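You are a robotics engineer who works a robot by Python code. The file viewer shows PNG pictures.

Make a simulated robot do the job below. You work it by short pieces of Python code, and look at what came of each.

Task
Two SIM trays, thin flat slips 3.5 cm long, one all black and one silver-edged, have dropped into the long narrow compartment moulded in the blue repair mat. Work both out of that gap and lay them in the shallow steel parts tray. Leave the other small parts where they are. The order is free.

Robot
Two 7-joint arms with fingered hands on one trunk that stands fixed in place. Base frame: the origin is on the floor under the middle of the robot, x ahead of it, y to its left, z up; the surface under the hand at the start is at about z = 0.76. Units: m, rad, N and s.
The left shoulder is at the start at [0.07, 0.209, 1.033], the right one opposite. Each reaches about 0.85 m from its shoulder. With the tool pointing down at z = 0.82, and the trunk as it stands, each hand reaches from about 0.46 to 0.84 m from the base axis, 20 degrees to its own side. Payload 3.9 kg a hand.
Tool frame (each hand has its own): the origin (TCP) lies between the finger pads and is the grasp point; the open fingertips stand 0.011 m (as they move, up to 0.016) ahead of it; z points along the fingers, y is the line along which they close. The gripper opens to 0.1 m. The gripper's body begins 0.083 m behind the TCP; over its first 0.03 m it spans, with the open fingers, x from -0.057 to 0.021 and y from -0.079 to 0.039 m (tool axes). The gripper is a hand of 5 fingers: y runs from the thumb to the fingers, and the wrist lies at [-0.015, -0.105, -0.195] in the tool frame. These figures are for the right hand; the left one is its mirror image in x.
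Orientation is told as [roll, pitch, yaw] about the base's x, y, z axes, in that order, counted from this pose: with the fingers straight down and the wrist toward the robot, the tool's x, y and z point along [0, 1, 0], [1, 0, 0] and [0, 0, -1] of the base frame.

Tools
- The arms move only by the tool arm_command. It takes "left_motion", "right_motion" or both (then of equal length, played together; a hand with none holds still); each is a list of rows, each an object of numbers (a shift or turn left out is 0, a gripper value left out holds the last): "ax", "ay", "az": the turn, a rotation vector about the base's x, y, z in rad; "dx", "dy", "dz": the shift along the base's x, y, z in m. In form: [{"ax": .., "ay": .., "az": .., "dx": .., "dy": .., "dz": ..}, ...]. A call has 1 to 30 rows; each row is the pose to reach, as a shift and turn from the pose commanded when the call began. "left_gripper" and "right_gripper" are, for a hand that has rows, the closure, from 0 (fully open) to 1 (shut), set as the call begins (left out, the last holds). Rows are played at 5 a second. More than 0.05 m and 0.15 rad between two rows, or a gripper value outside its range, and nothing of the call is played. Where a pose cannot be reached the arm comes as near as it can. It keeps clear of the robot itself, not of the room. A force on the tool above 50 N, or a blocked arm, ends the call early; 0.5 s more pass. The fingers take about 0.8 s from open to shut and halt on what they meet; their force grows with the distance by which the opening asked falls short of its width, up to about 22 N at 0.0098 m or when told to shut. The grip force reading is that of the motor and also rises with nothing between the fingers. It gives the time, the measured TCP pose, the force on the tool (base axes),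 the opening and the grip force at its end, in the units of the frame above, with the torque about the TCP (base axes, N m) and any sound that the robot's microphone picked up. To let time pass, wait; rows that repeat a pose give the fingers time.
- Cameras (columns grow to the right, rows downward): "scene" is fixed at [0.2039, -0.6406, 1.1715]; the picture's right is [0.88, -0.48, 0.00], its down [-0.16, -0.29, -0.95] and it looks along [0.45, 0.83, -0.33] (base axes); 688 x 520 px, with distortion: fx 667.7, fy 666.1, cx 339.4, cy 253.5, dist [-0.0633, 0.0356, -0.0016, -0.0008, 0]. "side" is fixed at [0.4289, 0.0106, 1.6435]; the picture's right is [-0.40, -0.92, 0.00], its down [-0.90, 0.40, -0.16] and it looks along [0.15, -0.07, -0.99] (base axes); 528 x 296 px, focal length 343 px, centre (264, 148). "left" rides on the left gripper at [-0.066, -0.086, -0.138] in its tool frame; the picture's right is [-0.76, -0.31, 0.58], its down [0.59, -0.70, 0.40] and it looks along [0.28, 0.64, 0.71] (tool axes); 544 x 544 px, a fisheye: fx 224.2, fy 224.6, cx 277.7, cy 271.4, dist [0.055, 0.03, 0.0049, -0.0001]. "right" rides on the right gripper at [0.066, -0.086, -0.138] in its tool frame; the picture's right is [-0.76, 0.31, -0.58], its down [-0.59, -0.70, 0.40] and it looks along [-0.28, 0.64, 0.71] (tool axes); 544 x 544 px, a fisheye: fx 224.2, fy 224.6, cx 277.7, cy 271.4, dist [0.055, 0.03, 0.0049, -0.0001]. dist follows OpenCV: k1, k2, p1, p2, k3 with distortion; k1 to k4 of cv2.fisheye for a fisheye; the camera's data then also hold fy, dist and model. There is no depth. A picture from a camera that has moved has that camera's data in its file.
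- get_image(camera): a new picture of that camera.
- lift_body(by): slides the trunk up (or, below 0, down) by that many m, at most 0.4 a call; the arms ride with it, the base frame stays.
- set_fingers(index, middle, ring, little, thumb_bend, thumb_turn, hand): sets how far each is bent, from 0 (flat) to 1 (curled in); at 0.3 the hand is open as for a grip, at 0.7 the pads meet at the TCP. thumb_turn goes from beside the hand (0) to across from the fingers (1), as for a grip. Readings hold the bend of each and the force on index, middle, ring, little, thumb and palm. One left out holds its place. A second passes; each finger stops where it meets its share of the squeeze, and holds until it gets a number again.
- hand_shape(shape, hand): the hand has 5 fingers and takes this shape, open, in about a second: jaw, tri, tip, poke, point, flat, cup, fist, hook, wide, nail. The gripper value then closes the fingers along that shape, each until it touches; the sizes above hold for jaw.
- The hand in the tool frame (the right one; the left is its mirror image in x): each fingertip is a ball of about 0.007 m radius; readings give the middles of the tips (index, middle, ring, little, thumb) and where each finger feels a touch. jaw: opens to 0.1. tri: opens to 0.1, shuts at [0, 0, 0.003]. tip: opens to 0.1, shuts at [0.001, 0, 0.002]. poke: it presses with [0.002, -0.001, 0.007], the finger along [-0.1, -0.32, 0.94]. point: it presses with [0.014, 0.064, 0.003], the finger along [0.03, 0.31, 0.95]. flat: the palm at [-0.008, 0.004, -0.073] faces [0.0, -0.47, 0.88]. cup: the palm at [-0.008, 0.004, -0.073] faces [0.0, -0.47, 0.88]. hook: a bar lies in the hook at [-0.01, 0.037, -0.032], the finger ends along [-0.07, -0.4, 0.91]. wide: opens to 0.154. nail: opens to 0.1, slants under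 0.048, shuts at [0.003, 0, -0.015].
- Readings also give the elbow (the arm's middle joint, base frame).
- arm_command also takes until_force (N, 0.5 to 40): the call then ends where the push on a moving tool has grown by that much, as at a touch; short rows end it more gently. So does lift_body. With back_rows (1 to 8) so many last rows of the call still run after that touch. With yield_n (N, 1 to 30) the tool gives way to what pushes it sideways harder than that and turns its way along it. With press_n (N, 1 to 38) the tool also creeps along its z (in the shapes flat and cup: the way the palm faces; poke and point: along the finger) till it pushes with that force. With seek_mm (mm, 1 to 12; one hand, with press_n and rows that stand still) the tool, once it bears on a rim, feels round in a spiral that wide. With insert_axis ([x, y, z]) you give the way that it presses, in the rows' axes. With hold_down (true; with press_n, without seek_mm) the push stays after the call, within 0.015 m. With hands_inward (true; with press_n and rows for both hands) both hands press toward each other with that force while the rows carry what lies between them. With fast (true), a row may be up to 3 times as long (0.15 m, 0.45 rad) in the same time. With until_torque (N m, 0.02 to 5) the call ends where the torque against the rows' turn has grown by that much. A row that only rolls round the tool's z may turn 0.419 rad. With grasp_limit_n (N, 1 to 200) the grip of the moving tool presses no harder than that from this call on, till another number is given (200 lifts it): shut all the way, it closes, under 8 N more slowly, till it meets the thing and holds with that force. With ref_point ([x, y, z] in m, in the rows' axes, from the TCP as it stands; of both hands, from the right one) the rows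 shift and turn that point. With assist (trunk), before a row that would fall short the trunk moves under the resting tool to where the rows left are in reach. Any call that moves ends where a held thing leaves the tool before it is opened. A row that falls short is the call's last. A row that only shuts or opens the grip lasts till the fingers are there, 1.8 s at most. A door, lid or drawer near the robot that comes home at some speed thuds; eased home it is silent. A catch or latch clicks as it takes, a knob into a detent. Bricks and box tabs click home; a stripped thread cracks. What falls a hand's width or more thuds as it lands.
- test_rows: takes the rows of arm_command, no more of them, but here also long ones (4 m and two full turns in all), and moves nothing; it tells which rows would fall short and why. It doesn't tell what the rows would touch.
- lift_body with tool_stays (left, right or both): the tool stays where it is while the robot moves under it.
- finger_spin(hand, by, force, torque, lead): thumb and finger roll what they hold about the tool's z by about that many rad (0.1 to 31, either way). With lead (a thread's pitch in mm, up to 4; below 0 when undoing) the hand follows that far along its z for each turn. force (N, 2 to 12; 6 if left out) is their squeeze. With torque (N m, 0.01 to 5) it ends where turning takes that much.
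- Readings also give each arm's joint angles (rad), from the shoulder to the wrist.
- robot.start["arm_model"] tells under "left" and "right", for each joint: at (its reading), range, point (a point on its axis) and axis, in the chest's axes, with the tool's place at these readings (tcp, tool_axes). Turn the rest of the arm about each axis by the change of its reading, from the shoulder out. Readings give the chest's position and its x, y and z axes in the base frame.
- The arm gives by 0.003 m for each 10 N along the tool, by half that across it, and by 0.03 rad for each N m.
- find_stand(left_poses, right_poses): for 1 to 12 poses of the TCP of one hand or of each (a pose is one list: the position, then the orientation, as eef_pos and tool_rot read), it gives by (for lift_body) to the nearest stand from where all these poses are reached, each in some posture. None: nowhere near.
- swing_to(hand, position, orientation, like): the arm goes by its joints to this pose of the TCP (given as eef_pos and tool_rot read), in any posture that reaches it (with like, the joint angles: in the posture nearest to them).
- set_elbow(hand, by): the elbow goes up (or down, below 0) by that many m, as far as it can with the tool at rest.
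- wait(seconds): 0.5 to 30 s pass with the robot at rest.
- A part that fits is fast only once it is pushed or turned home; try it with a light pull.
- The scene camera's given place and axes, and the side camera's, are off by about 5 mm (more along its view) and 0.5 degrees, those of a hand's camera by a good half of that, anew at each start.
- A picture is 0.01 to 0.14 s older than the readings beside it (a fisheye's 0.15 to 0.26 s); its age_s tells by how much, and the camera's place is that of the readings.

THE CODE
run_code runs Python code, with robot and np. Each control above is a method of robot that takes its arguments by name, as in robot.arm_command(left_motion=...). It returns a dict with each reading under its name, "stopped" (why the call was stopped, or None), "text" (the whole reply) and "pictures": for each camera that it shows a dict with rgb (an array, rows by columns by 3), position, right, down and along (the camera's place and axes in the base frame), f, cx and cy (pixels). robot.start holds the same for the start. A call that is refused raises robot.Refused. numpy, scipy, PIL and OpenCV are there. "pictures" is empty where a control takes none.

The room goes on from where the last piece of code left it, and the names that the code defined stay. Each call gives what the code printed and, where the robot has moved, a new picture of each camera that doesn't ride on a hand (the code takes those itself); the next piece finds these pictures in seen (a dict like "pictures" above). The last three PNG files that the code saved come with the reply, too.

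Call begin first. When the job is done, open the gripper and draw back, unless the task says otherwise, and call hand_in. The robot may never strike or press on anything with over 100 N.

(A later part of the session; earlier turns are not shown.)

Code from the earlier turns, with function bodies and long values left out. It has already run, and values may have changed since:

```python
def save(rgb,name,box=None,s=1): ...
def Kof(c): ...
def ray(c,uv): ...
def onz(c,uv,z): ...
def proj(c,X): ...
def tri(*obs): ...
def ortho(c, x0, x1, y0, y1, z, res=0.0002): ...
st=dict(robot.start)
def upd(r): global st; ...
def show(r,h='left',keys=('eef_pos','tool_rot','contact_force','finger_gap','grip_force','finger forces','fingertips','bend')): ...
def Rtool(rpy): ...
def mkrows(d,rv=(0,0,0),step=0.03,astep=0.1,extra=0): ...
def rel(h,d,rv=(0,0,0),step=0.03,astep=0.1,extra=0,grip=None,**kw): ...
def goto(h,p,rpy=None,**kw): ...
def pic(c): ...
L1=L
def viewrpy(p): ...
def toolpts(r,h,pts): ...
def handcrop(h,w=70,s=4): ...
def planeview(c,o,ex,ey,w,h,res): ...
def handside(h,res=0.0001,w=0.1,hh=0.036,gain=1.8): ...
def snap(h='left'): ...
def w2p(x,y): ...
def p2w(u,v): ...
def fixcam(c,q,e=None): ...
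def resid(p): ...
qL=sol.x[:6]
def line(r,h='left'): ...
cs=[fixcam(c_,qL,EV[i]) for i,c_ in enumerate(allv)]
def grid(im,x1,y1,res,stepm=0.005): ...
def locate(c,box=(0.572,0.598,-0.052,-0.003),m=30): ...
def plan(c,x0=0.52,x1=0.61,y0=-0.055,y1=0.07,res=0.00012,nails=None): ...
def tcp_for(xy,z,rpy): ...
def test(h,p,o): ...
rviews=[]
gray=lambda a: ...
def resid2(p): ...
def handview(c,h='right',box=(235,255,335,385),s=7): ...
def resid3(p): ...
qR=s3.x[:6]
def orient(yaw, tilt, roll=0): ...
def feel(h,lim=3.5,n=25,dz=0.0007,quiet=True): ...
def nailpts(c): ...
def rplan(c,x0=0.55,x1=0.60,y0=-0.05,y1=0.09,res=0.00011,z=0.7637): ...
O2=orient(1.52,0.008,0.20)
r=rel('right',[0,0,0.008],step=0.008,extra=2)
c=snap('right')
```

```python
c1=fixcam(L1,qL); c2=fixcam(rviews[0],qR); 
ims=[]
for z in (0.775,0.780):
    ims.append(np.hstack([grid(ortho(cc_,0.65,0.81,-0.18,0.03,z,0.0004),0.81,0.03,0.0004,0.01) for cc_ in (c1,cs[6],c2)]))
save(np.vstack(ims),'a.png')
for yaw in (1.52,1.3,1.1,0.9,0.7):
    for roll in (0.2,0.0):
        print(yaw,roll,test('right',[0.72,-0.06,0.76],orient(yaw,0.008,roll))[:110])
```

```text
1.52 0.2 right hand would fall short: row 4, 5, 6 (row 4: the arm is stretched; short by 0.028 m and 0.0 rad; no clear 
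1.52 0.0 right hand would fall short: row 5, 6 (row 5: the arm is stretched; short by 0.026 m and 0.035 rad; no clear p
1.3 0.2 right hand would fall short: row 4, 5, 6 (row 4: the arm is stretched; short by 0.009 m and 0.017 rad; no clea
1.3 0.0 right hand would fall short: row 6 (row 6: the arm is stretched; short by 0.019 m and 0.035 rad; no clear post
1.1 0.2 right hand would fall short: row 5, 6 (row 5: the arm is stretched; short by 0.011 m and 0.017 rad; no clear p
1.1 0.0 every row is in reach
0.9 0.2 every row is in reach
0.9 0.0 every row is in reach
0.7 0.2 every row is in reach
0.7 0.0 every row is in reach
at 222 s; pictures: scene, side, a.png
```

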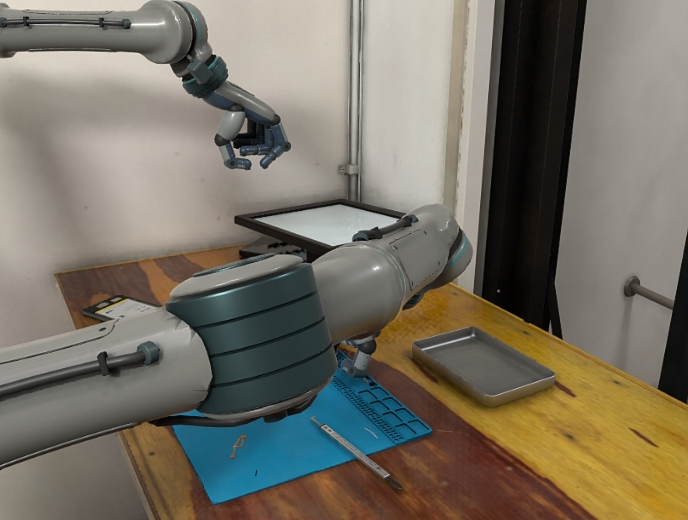

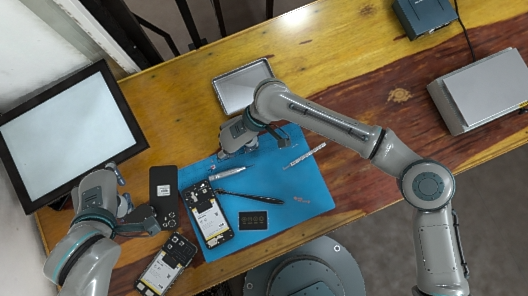

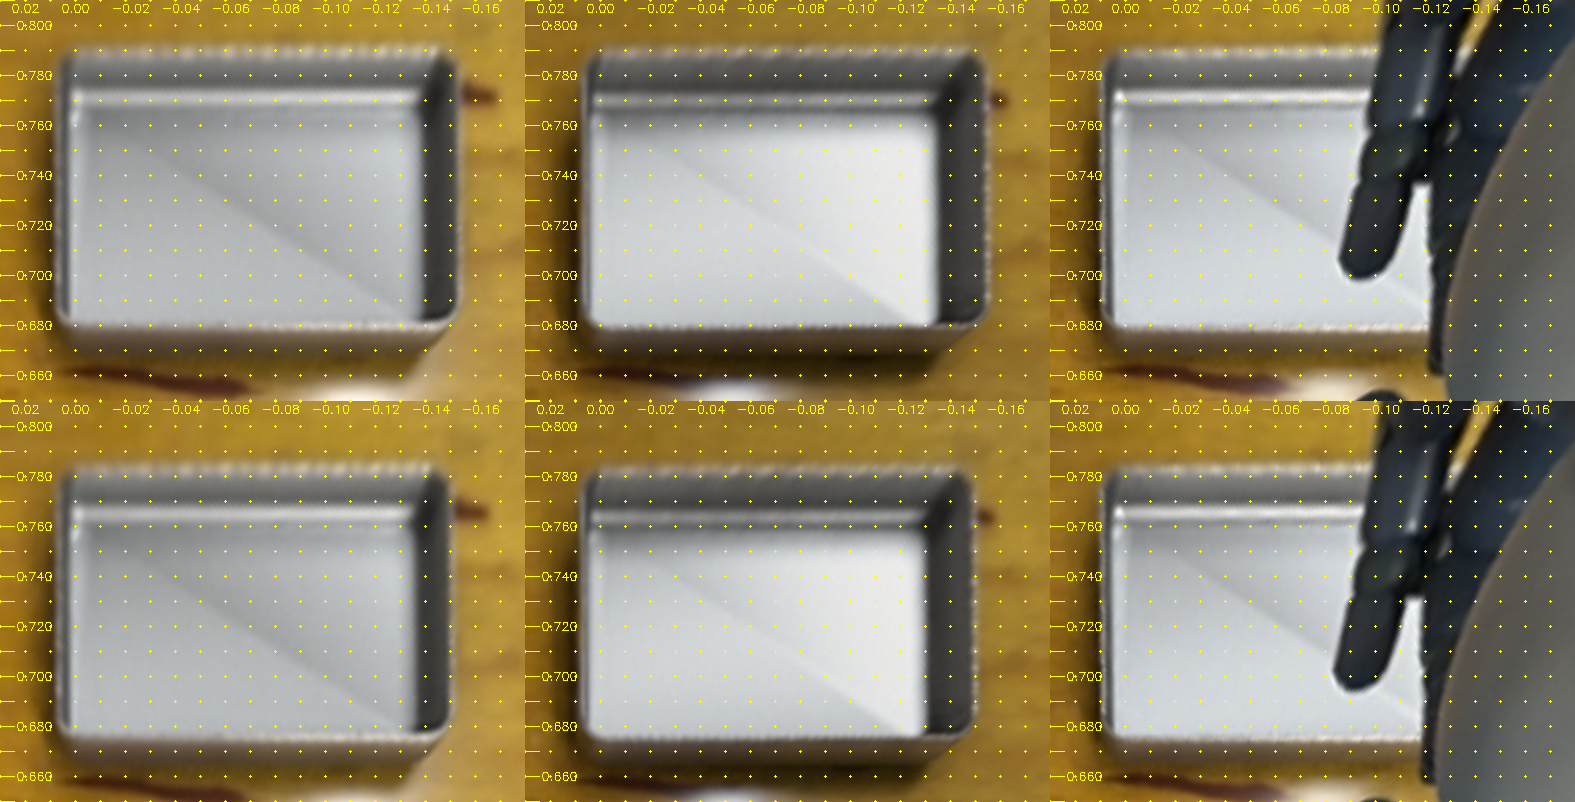

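```python
O3=orient(0.85,0.008,0.18)
r=rel('right',[0,0,0.035],step=0.007); line(r,'right')
if not r['stopped']:
    print(test('right',[0.727,-0.042,0.797],O3))
    r=goto('right',[0.727,-0.042,0.797],O3,step=0.01,astep=0.04,extra=1); line(r,'right')
c=snap('right'); save(c['rgb'],'a.png',(130,160,400,450),3.5); line(st,'right'); print(st['right_tool_rot'])
```

```text
tcp [0.5728 0.0154 0.7972] F [-0.1, 0.3, -0.1] ff [2.9, 0.1, 3.0] gap 0.0274 gf 4.2 idx [ 0.0018  0.021  -0.014 ] th [ 0.0024 -0.0219 -0.0155] touch [[-0.0027, 0.0189, -0.0077], None, None, None, [-0.0009, -0.0157, -0.0077]] 
every row is in reach
tcp [ 0.7258 -0.0412  0.7973] F [0.3, -0.8, 0.0] ff [2.9, 0.0, 3.0] gap 0.0274 gf 3.7 idx [ 0.0018  0.021  -0.014 ] th [ 0.0024 -0.0219 -0.0155] touch [[-0.0029, 0.0189, -0.007], None, None, None, [-0.001, -0.0157, -0.0077]] 
tcp [ 0.7258 -0.0412  0.7973] F [-0.24, 0.08, -0.04] ff [2.8, 0.0, 2.9] gap 0.0274 gf 4.2 idx [ 0.0018  0.021  -0.014 ] th [ 0.0024 -0.0219 -0.0155] touch [[-0.0035, 0.019, -0.0072], None, None, None, [-0.0006, -0.0149, -0.0081]] 
[0.179, -0.009, 0.849]
at 228 s; pictures: scene, side, a.png
```

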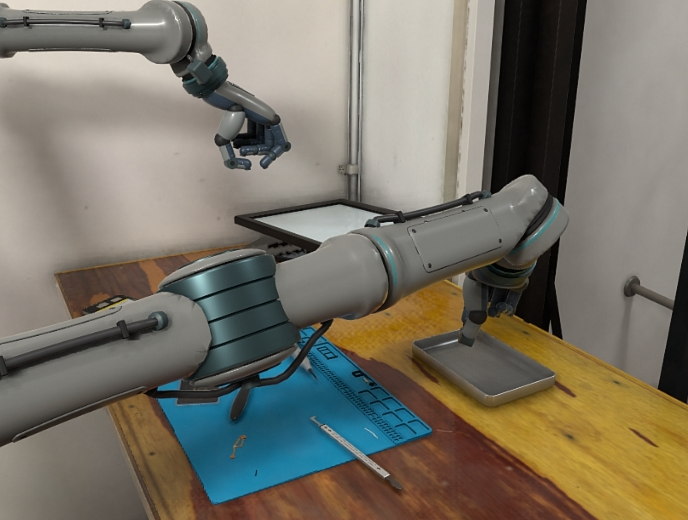

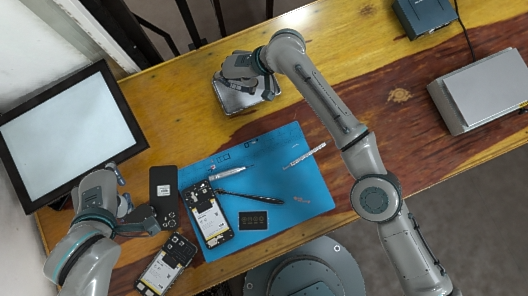

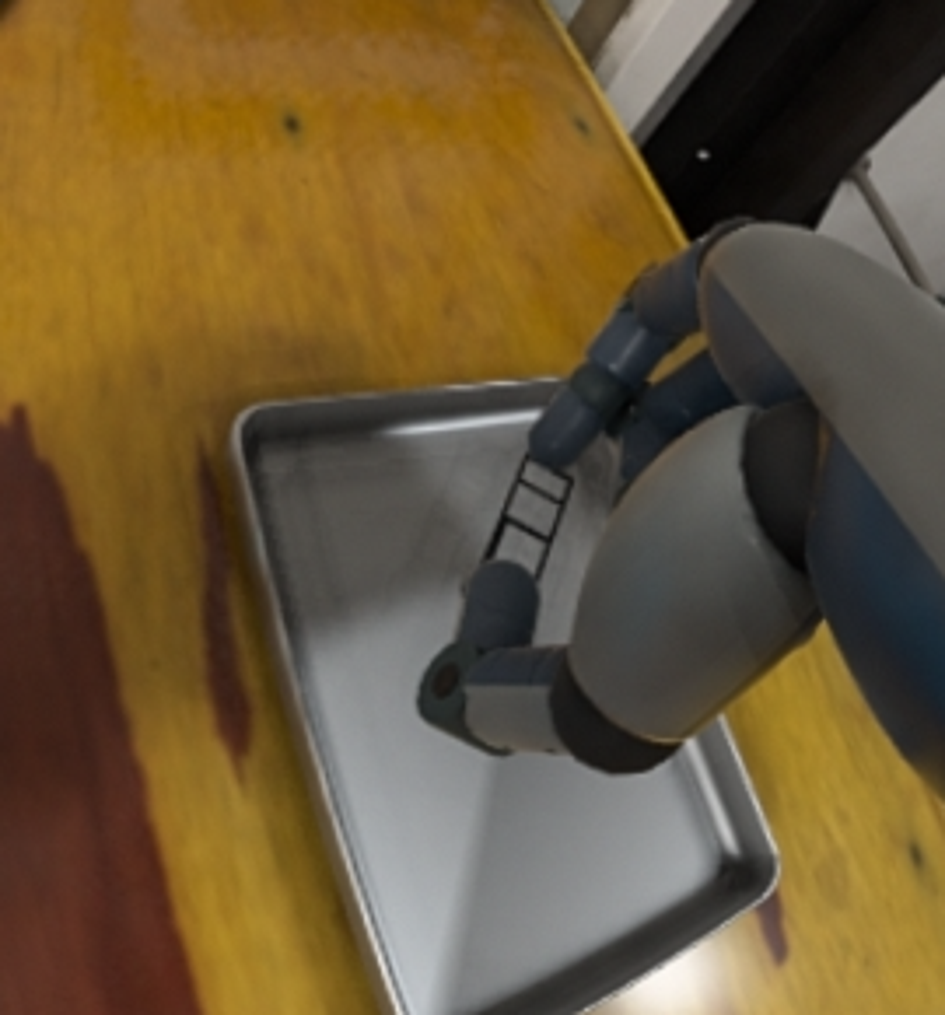

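```python
def setdown(h='right'):
    r=rel(h,[0,0,0.775-st[h+'_eef_pos'][2]],step=0.006,extra=2); line(r,h)
    for i in range(30):
        z=st[h+'_eef_pos'][2]
        r=rel(h,[0,0,-0.003 if z>0.762 else -0.0008],extra=3)
        F=r[h+'_mean force']; print(r[h+'_eef_pos'],F,r[h+'_finger forces'],r['stopped'])
        if F[2]>1.2 or r['stopped'] or z<0.7515: break
    return r
r=rel('right',[0.001,-0.002,0])
r=setdown()
c=snap('right'); save(c['rgb'],'a.png',(130,160,400,450),3.5); line(st,'right')
```

```text
tcp [ 0.7273 -0.0431  0.776 ] F [-0.11, -0.31, 0.31] ff [3.0, 0.0, 2.9] gap 0.0274 gf 3.8 idx [ 0.0018  0.021  -0.014 ] th [ 0.0024 -0.0219 -0.0155] touch [[-0.0025, 0.0188, -0.007], None, None, None, [-0.0015, -0.0154, -0.0078]] 
[0.7275, -0.0435, 0.7716] [-0.27, -0.32, 0.05] [2.9, 0.1, 0.1, 0.1, 3.0, 0.1] None
[0.7277, -0.0436, 0.7704] [-0.08, 0.02, -0.23] [2.9, 0.0, 0.1, 0.0, 2.9, 0.1] None
[0.728, -0.0435, 0.7665] [-0.36, 0.15, 0.29] [2.9, 0.0, 0.0, 0.0, 2.9, 0.1] None
[0.7283, -0.0448, 0.7626] [0.17, -0.02, -0.05] [2.9, 0.0, 0.0, 0.0, 2.8, 0.0] None
[0.7273, -0.0454, 0.7615] [0.16, 0.09, 0.22] [3.0, 0.0, 0.0, 0.0, 2.9, 0.1] None
[0.7278, -0.044, 0.7589] [0.14, 0.01, -0.17] [2.9, 0.1, 0.1, 0.1, 2.9, 0.2] None
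[0.7278, -0.044, 0.759] [-0.46, 0.32, 0.09] [3.0, 0.0, 0.0, 0.0, 2.9, 0.0] None
[0.7285, -0.0438, 0.7588] [-0.16, 0.09, 0.08] [2.9, 0.0, 0.1, 0.0, 2.9, 0.0] None
[0.7266, -0.0441, 0.7578] [-0.31, 0.09, 0.5] [3.2, 0.0, 0.0, 0.0, 3.0, 0.1] None
[0.7266, -0.0441, 0.7577] [0.18, 0.05, 1.93] [4.5, 0.0, 0.0, 0.0, 3.5, 0.0] None
tcp [ 0.7265 -0.0441  0.7577] F [0.25, 0.36, 2.32] ff [4.8, 0.0, 3.4] gap 0.0275 gf 4.0 idx [ 0.0018  0.021  -0.014 ] th [ 0.0024 -0.0219 -0.0155] touch [[-0.0032, 0.0194, -0.0073], None, None, None, [-0.0008, -0.015, -0.0082]]
at 239 s; pictures: scene, side, a.png
```

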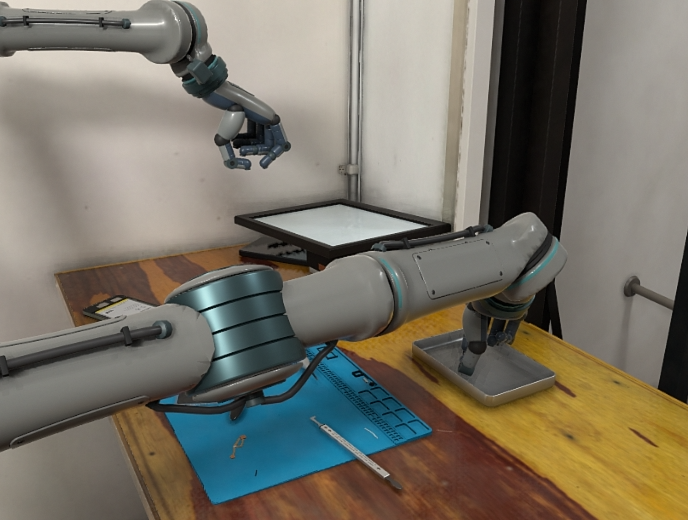

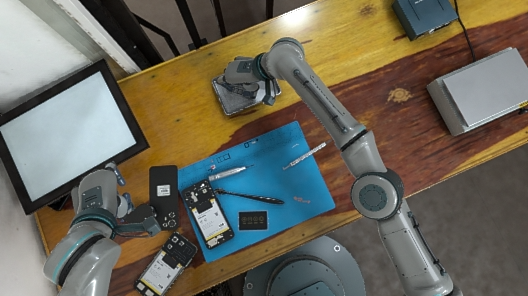

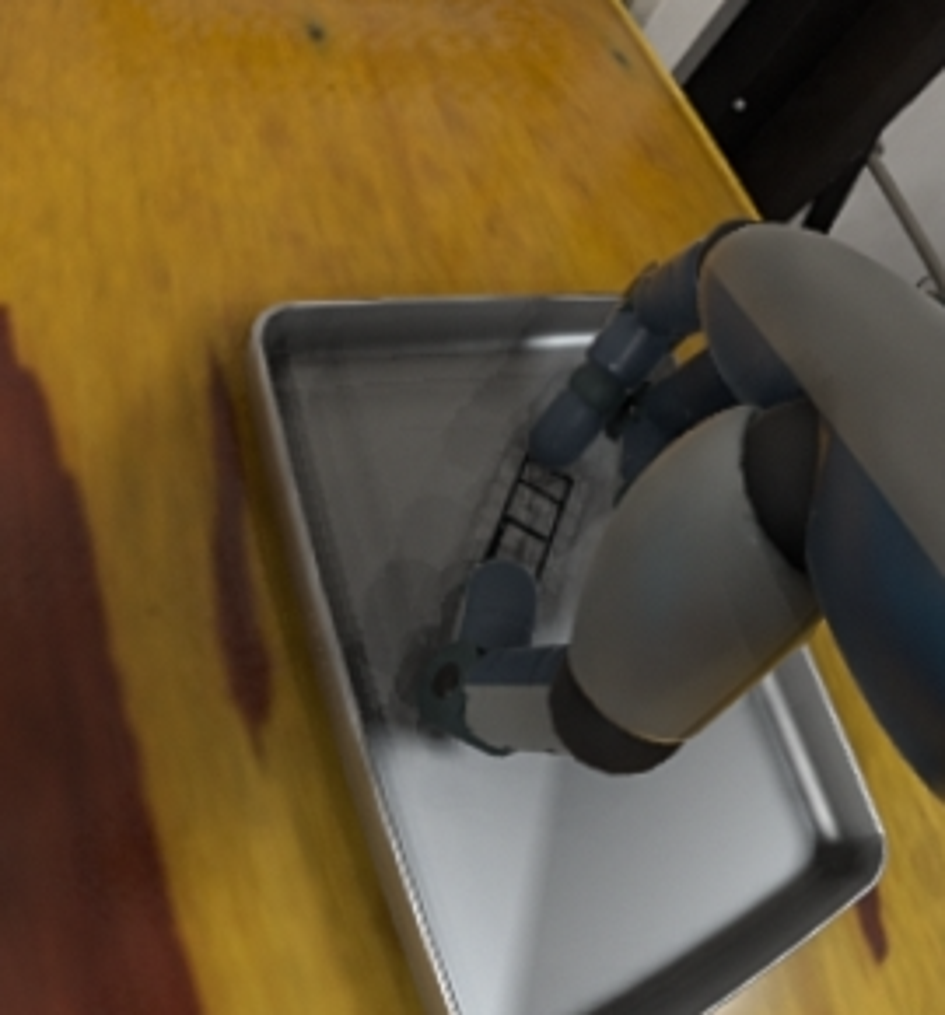

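```python
r=rel('right',[0,0,0.0007],extra=1)
r=rel('right',[0,0,0],grip=0.665,extra=3); line(r,'right')
r=rel('right',[0,0,0.012],step=0.004); r=rel('right',[0,0,0.035],step=0.012,extra=1); line(r,'right')
c=snap('right'); save(c['rgb'],'a.png',(130,160,400,450),3.5)
r=goto('right',[0.60,0.04,0.81],O2,step=0.02,astep=0.08,extra=1)
c=snap('right'); save(rplan(c,0.52,0.60,-0.055,0.11,0.00012),'b.png')
```

```text
tcp [ 0.7264 -0.0441  0.758 ] F [0.07, 0.08, 0.7] ff [0.1, 0.0, 0.7] gap 0.0344 gf 0.1 idx [ 0.0021  0.0236 -0.0139] th [ 0.0018 -0.0246 -0.0149] touch [None, None, None, None, [-0.0023, -0.0267, -0.0071]] 
tcp [ 0.7272 -0.044   0.803 ] F [0.3, -0.1, -0.7] ff [0.1, 0.0, 0.0] gap 0.033 gf 0.1 idx [ 0.0021  0.0236 -0.0139] th [ 0.0018 -0.0237 -0.0151] touch None 
tcp [0.5992 0.0393 0.8108] [ 0.203 -0.011  1.519] idx corner [0.6046 0.061  0.8172] thumb corner [0.6011 0.0201 0.8172]
at 247 s; pictures: scene, side, a.png, b.png
```

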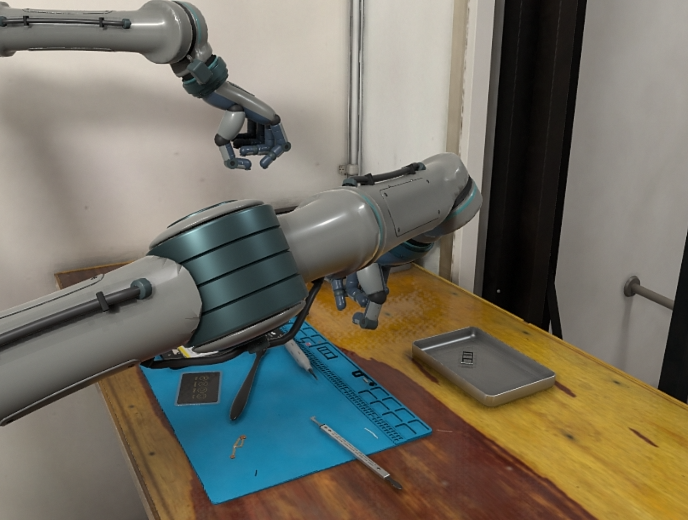

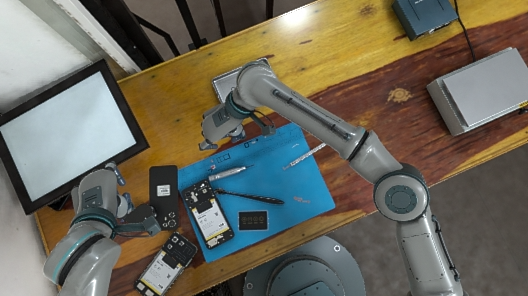

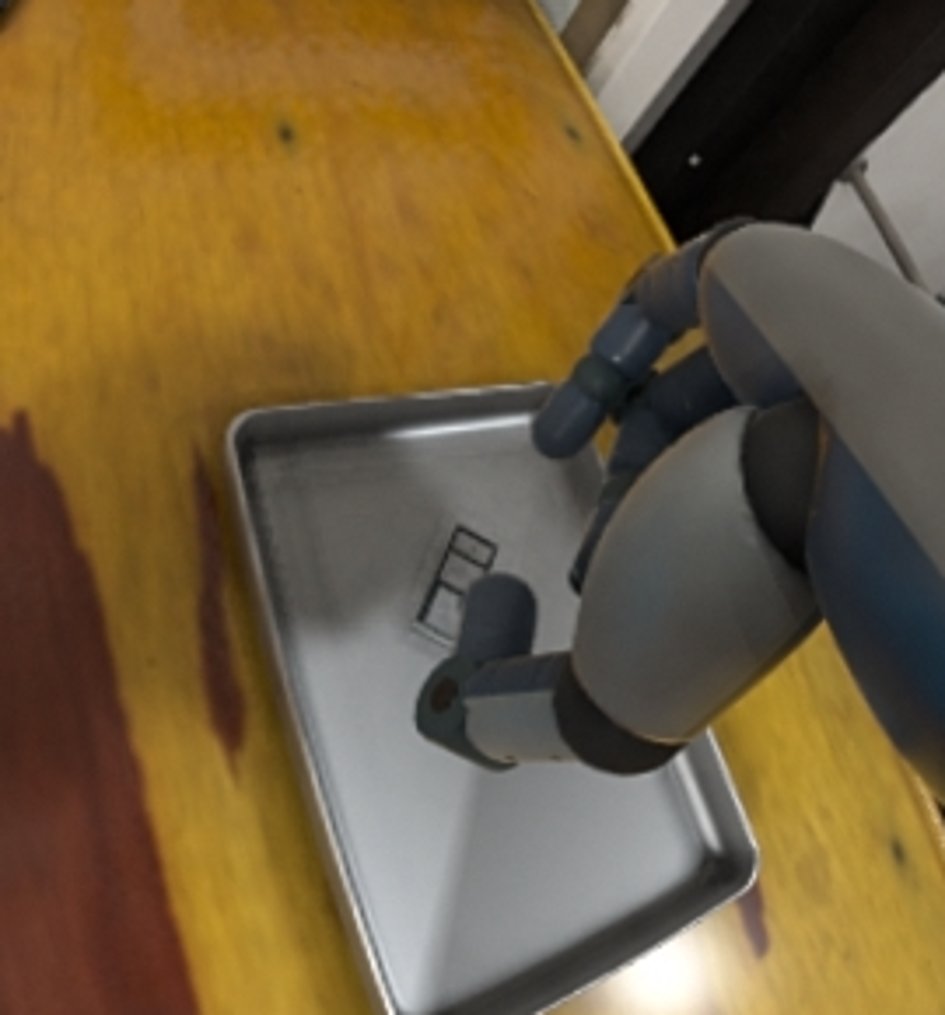

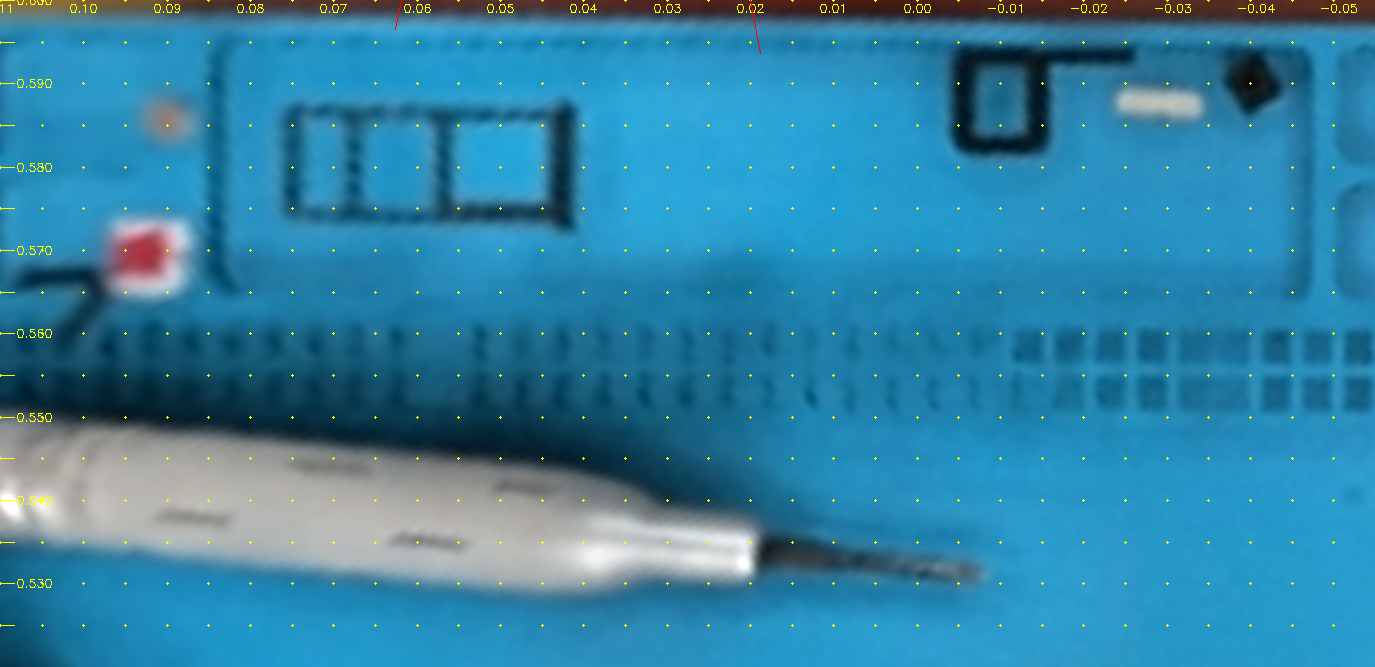

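```python
r=rel('right',[0,0,0],grip=0.64,extra=1)
r=rel('right',[0,0,0],grip=0.69,extra=1)
T=np.array([0.581,0.0775,0.762])-Rtool(O2)@[-0.003,0.0213,-0.007]; print(T)
r=goto('right',T+[0,0,0.035],O2)
r=goto('right',T+[0,0,0.015],O2,step=0.01,extra=1)
r=goto('right',T+[0,0,0.006],O2,step=0.004,extra=1); line(r,'right')
c=snap('right'); save(rplan(c,0.55,0.60,-0.02,0.12),'a.png')
```

```text
[0.5756 0.0565 0.7556]
tcp [0.5737 0.0575 0.7615] F [-0.4, 0.5, 0.0] ff [0.1, 0.0, 0.0] gap 0.0301 gf 0.1 idx [ 0.0025  0.0231 -0.0131] th [ 0.0022 -0.0239 -0.015 ] touch None 
tcp [0.5737 0.0574 0.7616] [ 0.204 -0.01   1.518] idx corner [0.5785 0.0786 0.7673] thumb corner [0.5752 0.038  0.768 ]
at 251 s; pictures: scene, side, a.png
```

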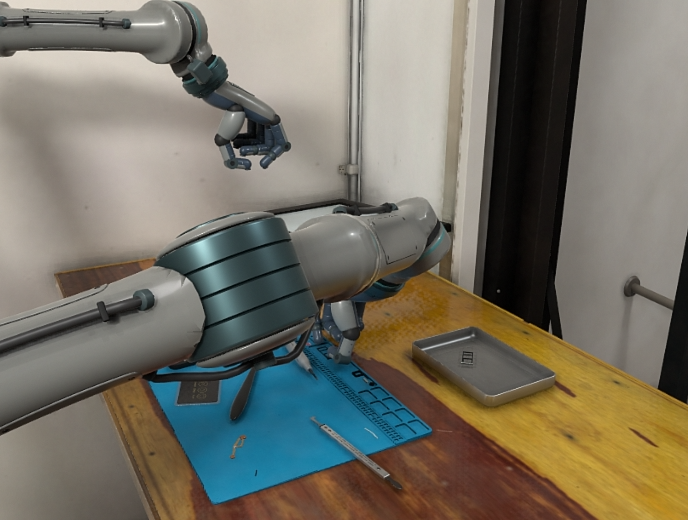

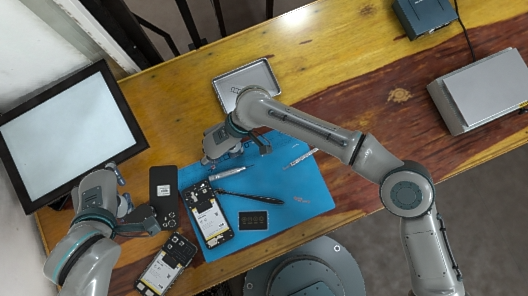

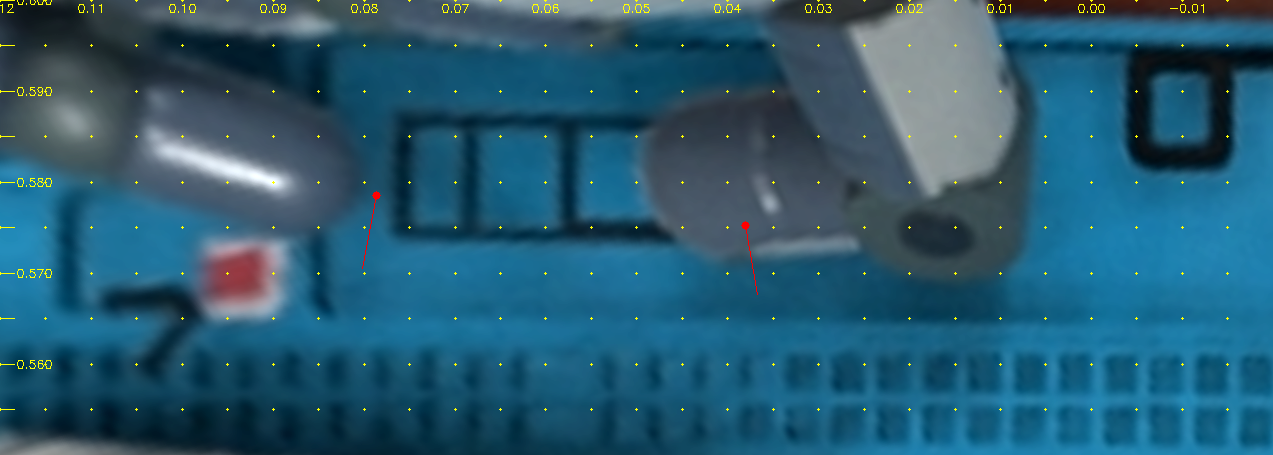

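```python
r=rel('right',[0.004,-0.0003,-0.003],step=0.003,extra=2); line(r,'right')
r=feel('right',3)
c=snap('right'); save(rplan(c,0.55,0.60,-0.02,0.12),'a.png')
```

```text
tcp [0.5786 0.0576 0.7577] F [0.1, -0.2, 0.02] ff [0.0, 0.0, 0.0] gap 0.0301 gf 0.0 idx [ 0.0025  0.0231 -0.0131] th [ 0.0022 -0.0239 -0.015 ] touch None 
tcp [0.5779 0.0569 0.7547] F [0.28, -0.11, 0.33] ff [1.2, 0.0, 0.1] gap 0.0316 gf 0.1 idx [ 0.0015  0.0222 -0.0135] th [ 0.0022 -0.0239 -0.015 ] touch [[-0.0026, 0.0213, -0.007], None, None, None, None] 
tcp [0.5778 0.0569 0.7549] F [-0.11, -0.29, 1.87] ff [1.7, 0.0, 0.1] gap 0.0311 gf 0.1 idx [ 0.0021  0.0225 -0.0136] th [ 0.0022 -0.0239 -0.015 ] touch [[-0.0033, 0.0213, -0.0072], None, None, None, None] 
tcp [0.5777 0.0568 0.7548] F [-0.2, -0.56, 2.34] ff [2.2, 0.0, 0.0] gap 0.0312 gf 0.0 idx [ 0.0021  0.0225 -0.0136] th [ 0.0022 -0.0239 -0.015 ] touch [[-0.0027, 0.021, -0.0072], None, None, None, None] 
tcp [0.5777 0.057  0.7545] F [-0.22, 0.26, 3.6] ff [3.5, 0.0, 0.0] gap 0.0317 gf 0.1 idx [ 0.0021  0.0225 -0.0136] th [ 0.0022 -0.0239 -0.015 ] touch [[-0.0031, 0.0208, -0.0074], None, None, None, None] 
tcp [0.5777 0.0568 0.7546] [ 0.196 -0.009  1.519] idx corner [0.5829 0.0774 0.7607] thumb corner [0.5791 0.0374 0.7611]
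at 257 s; pictures: scene, side, a.png
```

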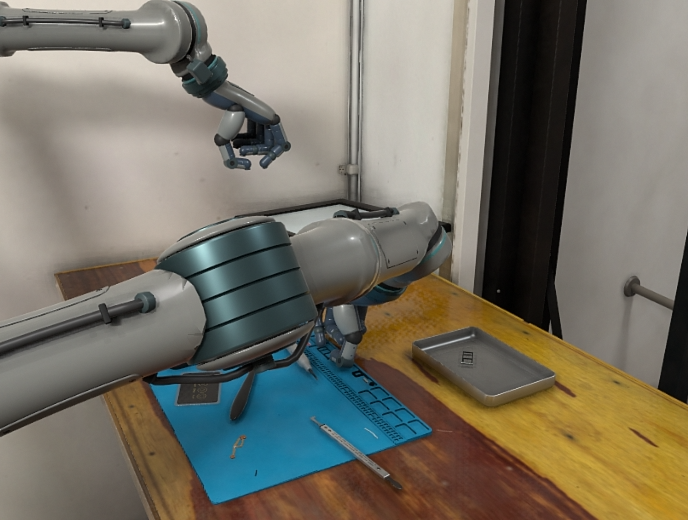

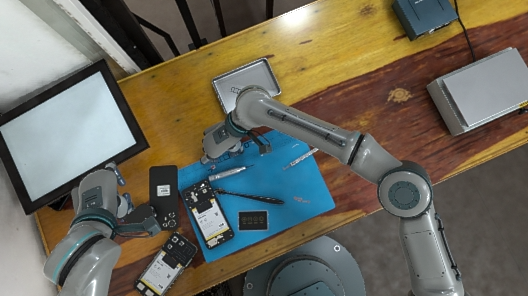

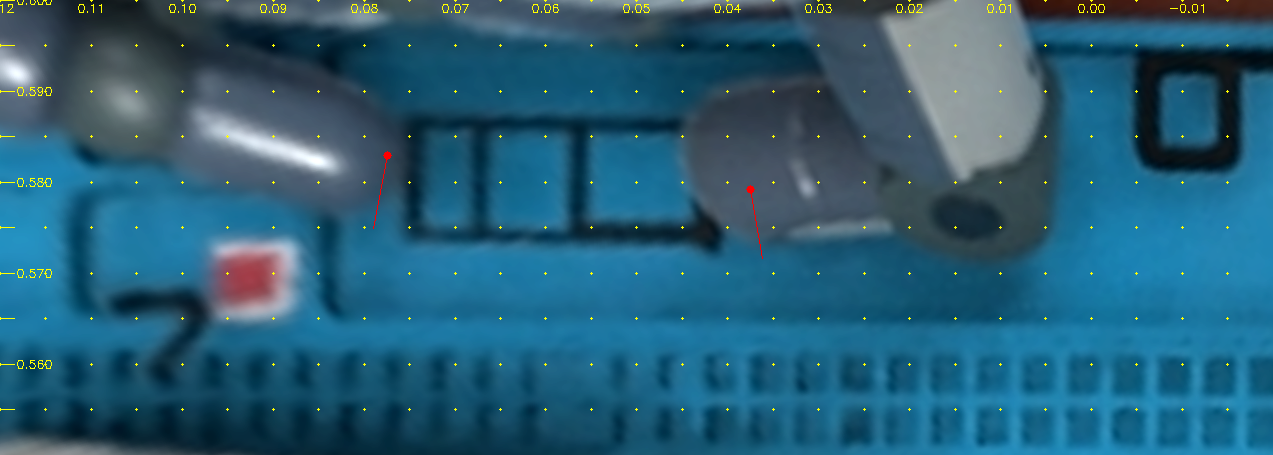

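```python
r=rel('right',[0,0,0],extra=5,grip=1.0,press_n=3,grasp_limit_n=4); line(r,'right')
c=snap('right'); save(rplan(c,0.55,0.60,-0.02,0.12),'a.png'); line(st,'right')
if 0.024<st['right_finger_gap']<0.03 and st['right_grip_force']>2.5:
    r=rel('right',[0,0,0.008],step=0.008,extra=2); line(r,'right')
    c=snap('right'); save(c['rgb'],'b.png',(190,230,340,400),6); line(st,'right')
```

```text
tcp [0.5784 0.0576 0.7563] F [-0.35, 1.01, 2.98] ff [5.9, 0.0, 3.8] gap 0.0272 gf 3.9 idx [ 0.0017  0.0207 -0.0139] th [ 0.0021 -0.0209 -0.0147] touch [[-0.0029, 0.0186, -0.007], None, None, None, [-0.0009, -0.0163, -0.0087]] 
tcp [0.5784 0.0576 0.7563] [ 0.196 -0.009  1.519] idx corner [0.584  0.0764 0.7626] thumb corner [0.58   0.0412 0.7625]
tcp [0.5784 0.0576 0.7563] F [-0.55, 1.04, 3.44] ff [5.9, 0.0, 3.7] gap 0.0272 gf 3.9 idx [ 0.0017  0.0207 -0.0139] th [ 0.0021 -0.0209 -0.0147] touch [[-0.0035, 0.019, -0.0074], None, None, None, [-0.001, -0.016, -0.0081]] 
tcp [0.5784 0.0567 0.7627] F [-0.01, 0.18, 0.02] ff [2.3, 0.0, 2.3] gap 0.0259 gf 3.7 idx [ 0.0025  0.021  -0.0127] th [ 0.0021 -0.0209 -0.0147] touch [[-0.003, 0.0193, -0.0056], None, None, None, [-0.001, -0.015, -0.0082]] 
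tcp [0.5784 0.0568 0.7626] F [-0.14, -0.17, 0.08] ff [2.5, 0.0, 2.3] gap 0.0259 gf 2.6 idx [ 0.0025  0.021  -0.0127] th [ 0.0021 -0.0209 -0.0147] touch [[-0.0032, 0.0187, -0.0059], None, None, None, [-0.0005, -0.0151, -0.0074]]
at 261 s; pictures: scene, side, a.png, b.png
```

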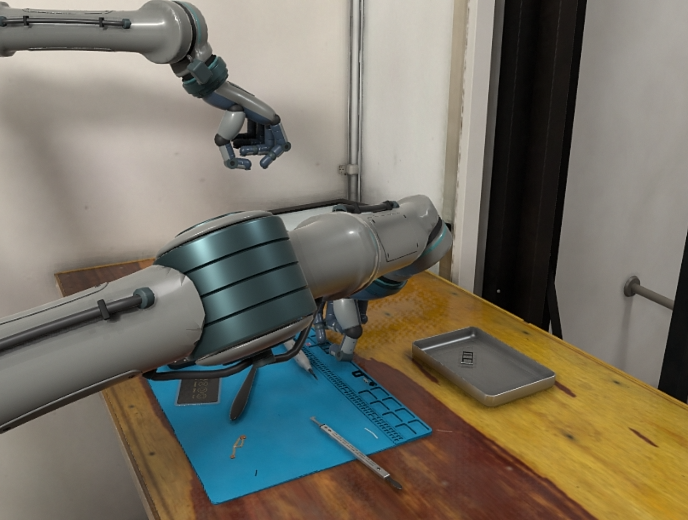

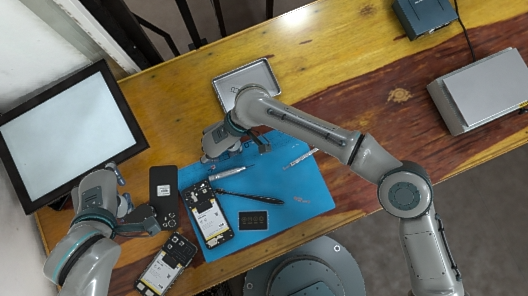

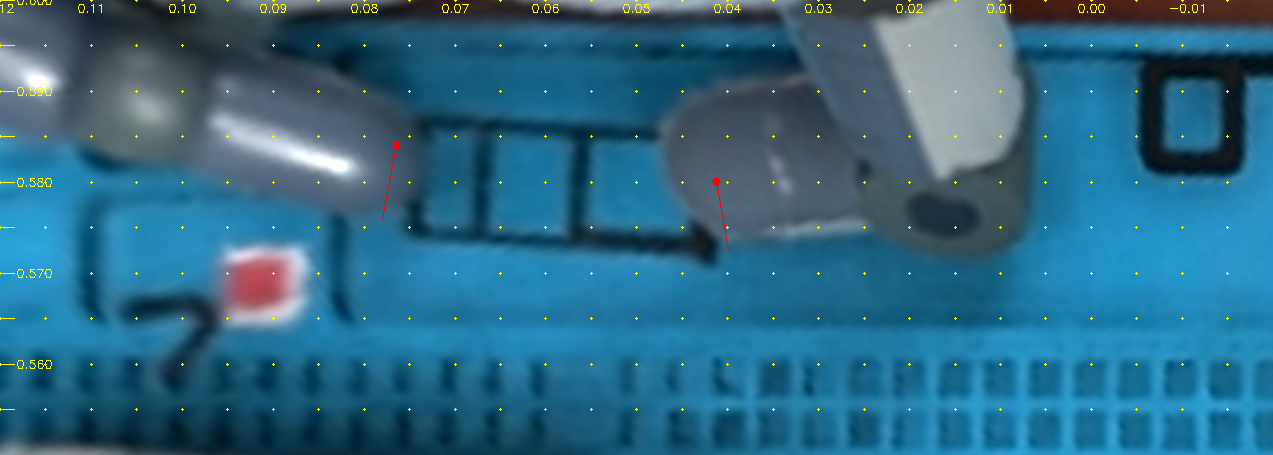

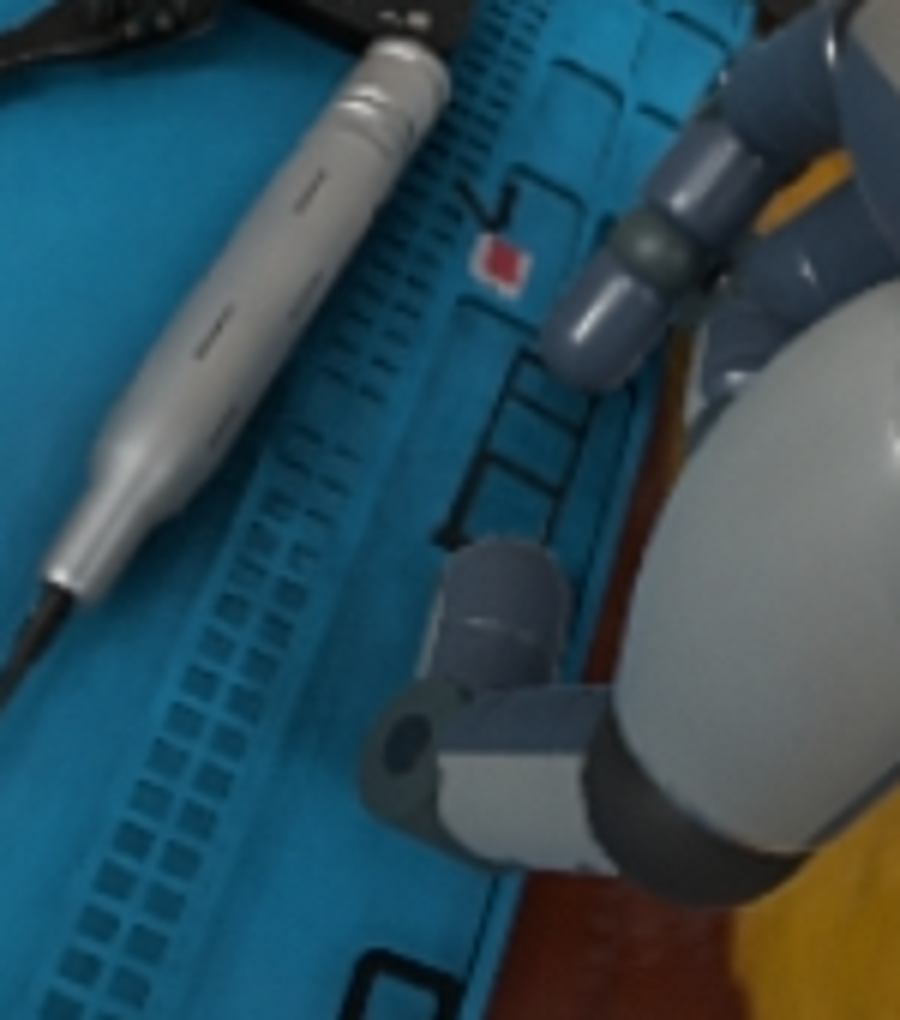

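```python
for i in range(3):
    r=upd(robot.wait(seconds=1.5)); line(r,'right')
c=snap('right'); save(c['rgb'],'b.png',(190,230,340,400),6)
```

```text
tcp [0.5784 0.0568 0.7626] F [0.1, 0.04, -0.07] ff [2.4, 0.1, 2.2] gap 0.0259 gf 2.9 idx [ 0.0025  0.021  -0.0127] th [ 0.0021 -0.0209 -0.0147] touch [[-0.0031, 0.0188, -0.0059], None, None, None, [-0.0008, -0.015, -0.0089]] 
tcp [0.5784 0.0568 0.7626] F [-0.07, -0.13, 0.09] ff [2.4, 0.0, 2.3] gap 0.0259 gf 2.9 idx [ 0.0025  0.021  -0.0127] th [ 0.0021 -0.0209 -0.0147] touch [[-0.0032, 0.0192, -0.0061], None, None, None, [-0.0002, -0.0149, -0.0083]] 
tcp [0.5784 0.0568 0.7626] F [0.1, 0.09, -0.1] ff [2.5, 0.0, 2.3] gap 0.0259 gf 3.1 idx [ 0.0025  0.021  -0.0127] th [ 0.0021 -0.0209 -0.0147] touch [[-0.0024, 0.019, -0.0058], None, None, None, [-0.0012, -0.0148, -0.0078]]
at 266 s; pictures: scene, side, b.png
```

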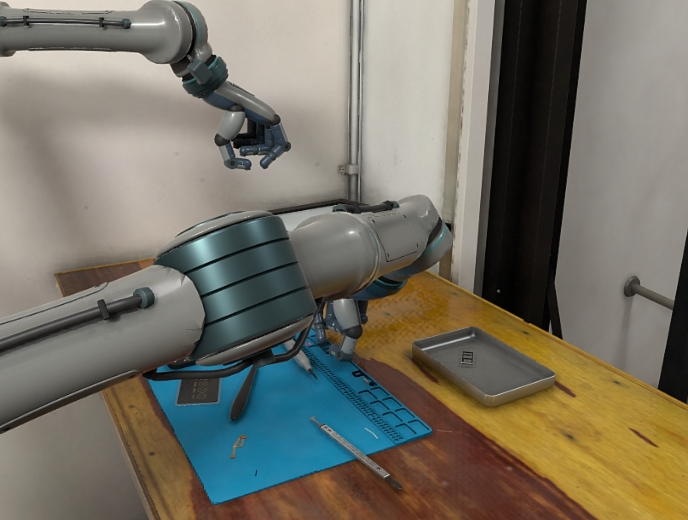

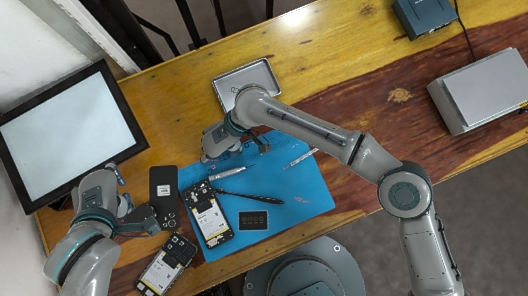

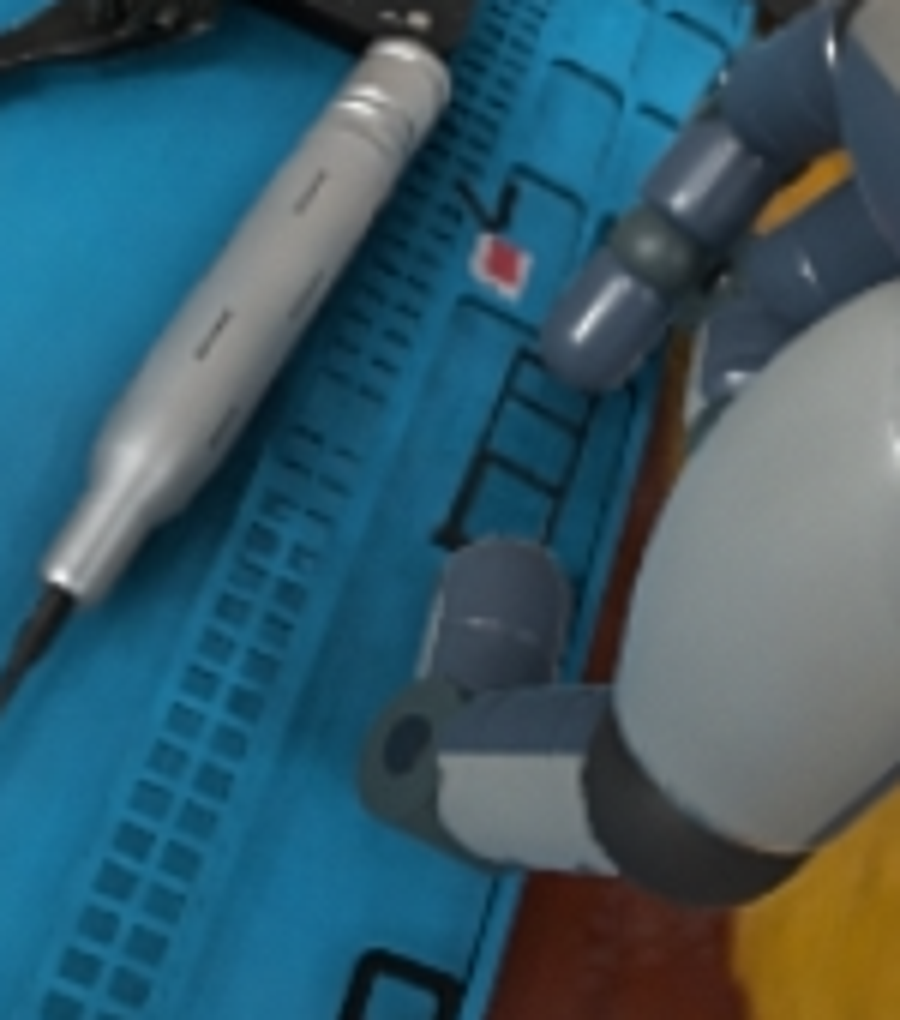

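```python
r=rel('right',[0,0,0.03],step=0.006); line(r,'right')
if not r['stopped']:
    print(test('right',[0.728,-0.086,0.793],O3))
    r=goto('right',[0.728,-0.086,0.793],O3,step=0.01,astep=0.04,extra=1); line(r,'right')
c=snap('right'); save(c['rgb'],'a.png',(130,160,400,450),3.5)
if not r['stopped'] and st['right_finger_gap']>0.024:
    r=setdown()
    c=snap('right'); save(c['rgb'],'b.png',(130,160,400,450),3.5); line(st,'right')
```

```text
tcp [0.5797 0.0561 0.7925] F [0.8, -0.6, 0.2] ff [3.4, 0.0, 3.5] gap 0.0259 gf 3.4 idx [ 0.003   0.0213 -0.013 ] th [ 0.0021 -0.0209 -0.0147] touch [[-0.0016, 0.0186, -0.0069], None, None, None, [-0.001, -0.015, -0.0081]] 
every row is in reach
tcp [ 0.7275 -0.0852  0.7923] F [1.0, 0.6, -0.3] ff [3.5, 0.1, 3.5] gap 0.0259 gf 2.9 idx [ 0.003   0.0213 -0.013 ] th [ 0.0021 -0.0209 -0.0147] touch [[-0.0021, 0.0189, -0.0054], None, None, None, [-0.0011, -0.0154, -0.0086]] 
tcp [ 0.7271 -0.0851  0.7755] F [0.15, 0.04, 0.06] ff [3.5, 0.0, 3.5] gap 0.0259 gf 2.7 idx [ 0.003   0.0213 -0.013 ] th [ 0.0021 -0.0209 -0.0147] touch [[-0.0022, 0.0188, -0.0068], None, None, None, [-0.0003, -0.0153, -0.0087]] 
[0.727, -0.0858, 0.7725] [0.22, 0.25, 0.21] [3.6, 0.0, 0.0, 0.0, 3.4, 0.1] None
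[0.7262, -0.0857, 0.7705] [-0.03, -0.05, -0.05] [3.5, 0.0, 0.1, 0.1, 3.5, 0.0] None
[0.7275, -0.0853, 0.7679] [0.16, 0.01, -0.31] [3.5, 0.1, 0.0, 0.0, 3.5, 0.1] None
[0.7274, -0.0866, 0.7619] [0.2, -0.16, 0.05] [3.6, 0.0, 0.1, 0.1, 3.5, 0.0] None
[0.7274, -0.0855, 0.762] [-0.11, 0.0, -0.16] [2.9, 0.1, 0.0, 0.0, 2.9, 0.0] None
[0.7274, -0.086, 0.7616] [0.04, 0.23, 0.17] [2.5, 0.0, 0.1, 0.1, 2.5, 0.1] None
[0.7274, -0.086, 0.7617] [-0.09, -0.23, 0.24] [2.2, 0.0, 0.0, 0.1, 2.2, 0.0] None
[0.7274, -0.0856, 0.7612] [-0.13, 0.01, -0.06] [2.2, 0.0, 0.0, 0.0, 2.3, 0.1] None
[0.7279, -0.0845, 0.7585] [0.14, 0.11, -0.31] [2.2, 0.1, 0.0, 0.0, 2.2, 0.0] None
[0.7266, -0.0855, 0.7585] [0.31, 0.0, -0.03] [2.2, 0.0, 0.0, 0.0, 2.2, 0.0] None
[0.7267, -0.0854, 0.7581] [0.25, 0.09, 0.27] [4.4, 0.0, 0.0, 0.1, 3.4, 0.0] None
[0.7266, -0.0855, 0.758] [0.4, 0.04, 1.42] [5.4, 0.0, 0.1, 0.0, 3.4, 0.0] None
tcp [ 0.7266 -0.0855  0.758 ] F [-0.14, -0.12, 2.49] ff [5.3, 0.0, 3.4] gap 0.0273 gf 3.6 idx [ 0.003   0.0208 -0.0136] th [ 0.0025 -0.0216 -0.0165] touch [[-0.0027, 0.0203, -0.0078], None, None, None, [-0.0013, -0.0147, -0.0087]]
at 285 s; pictures: scene, side, a.png, b.png
```

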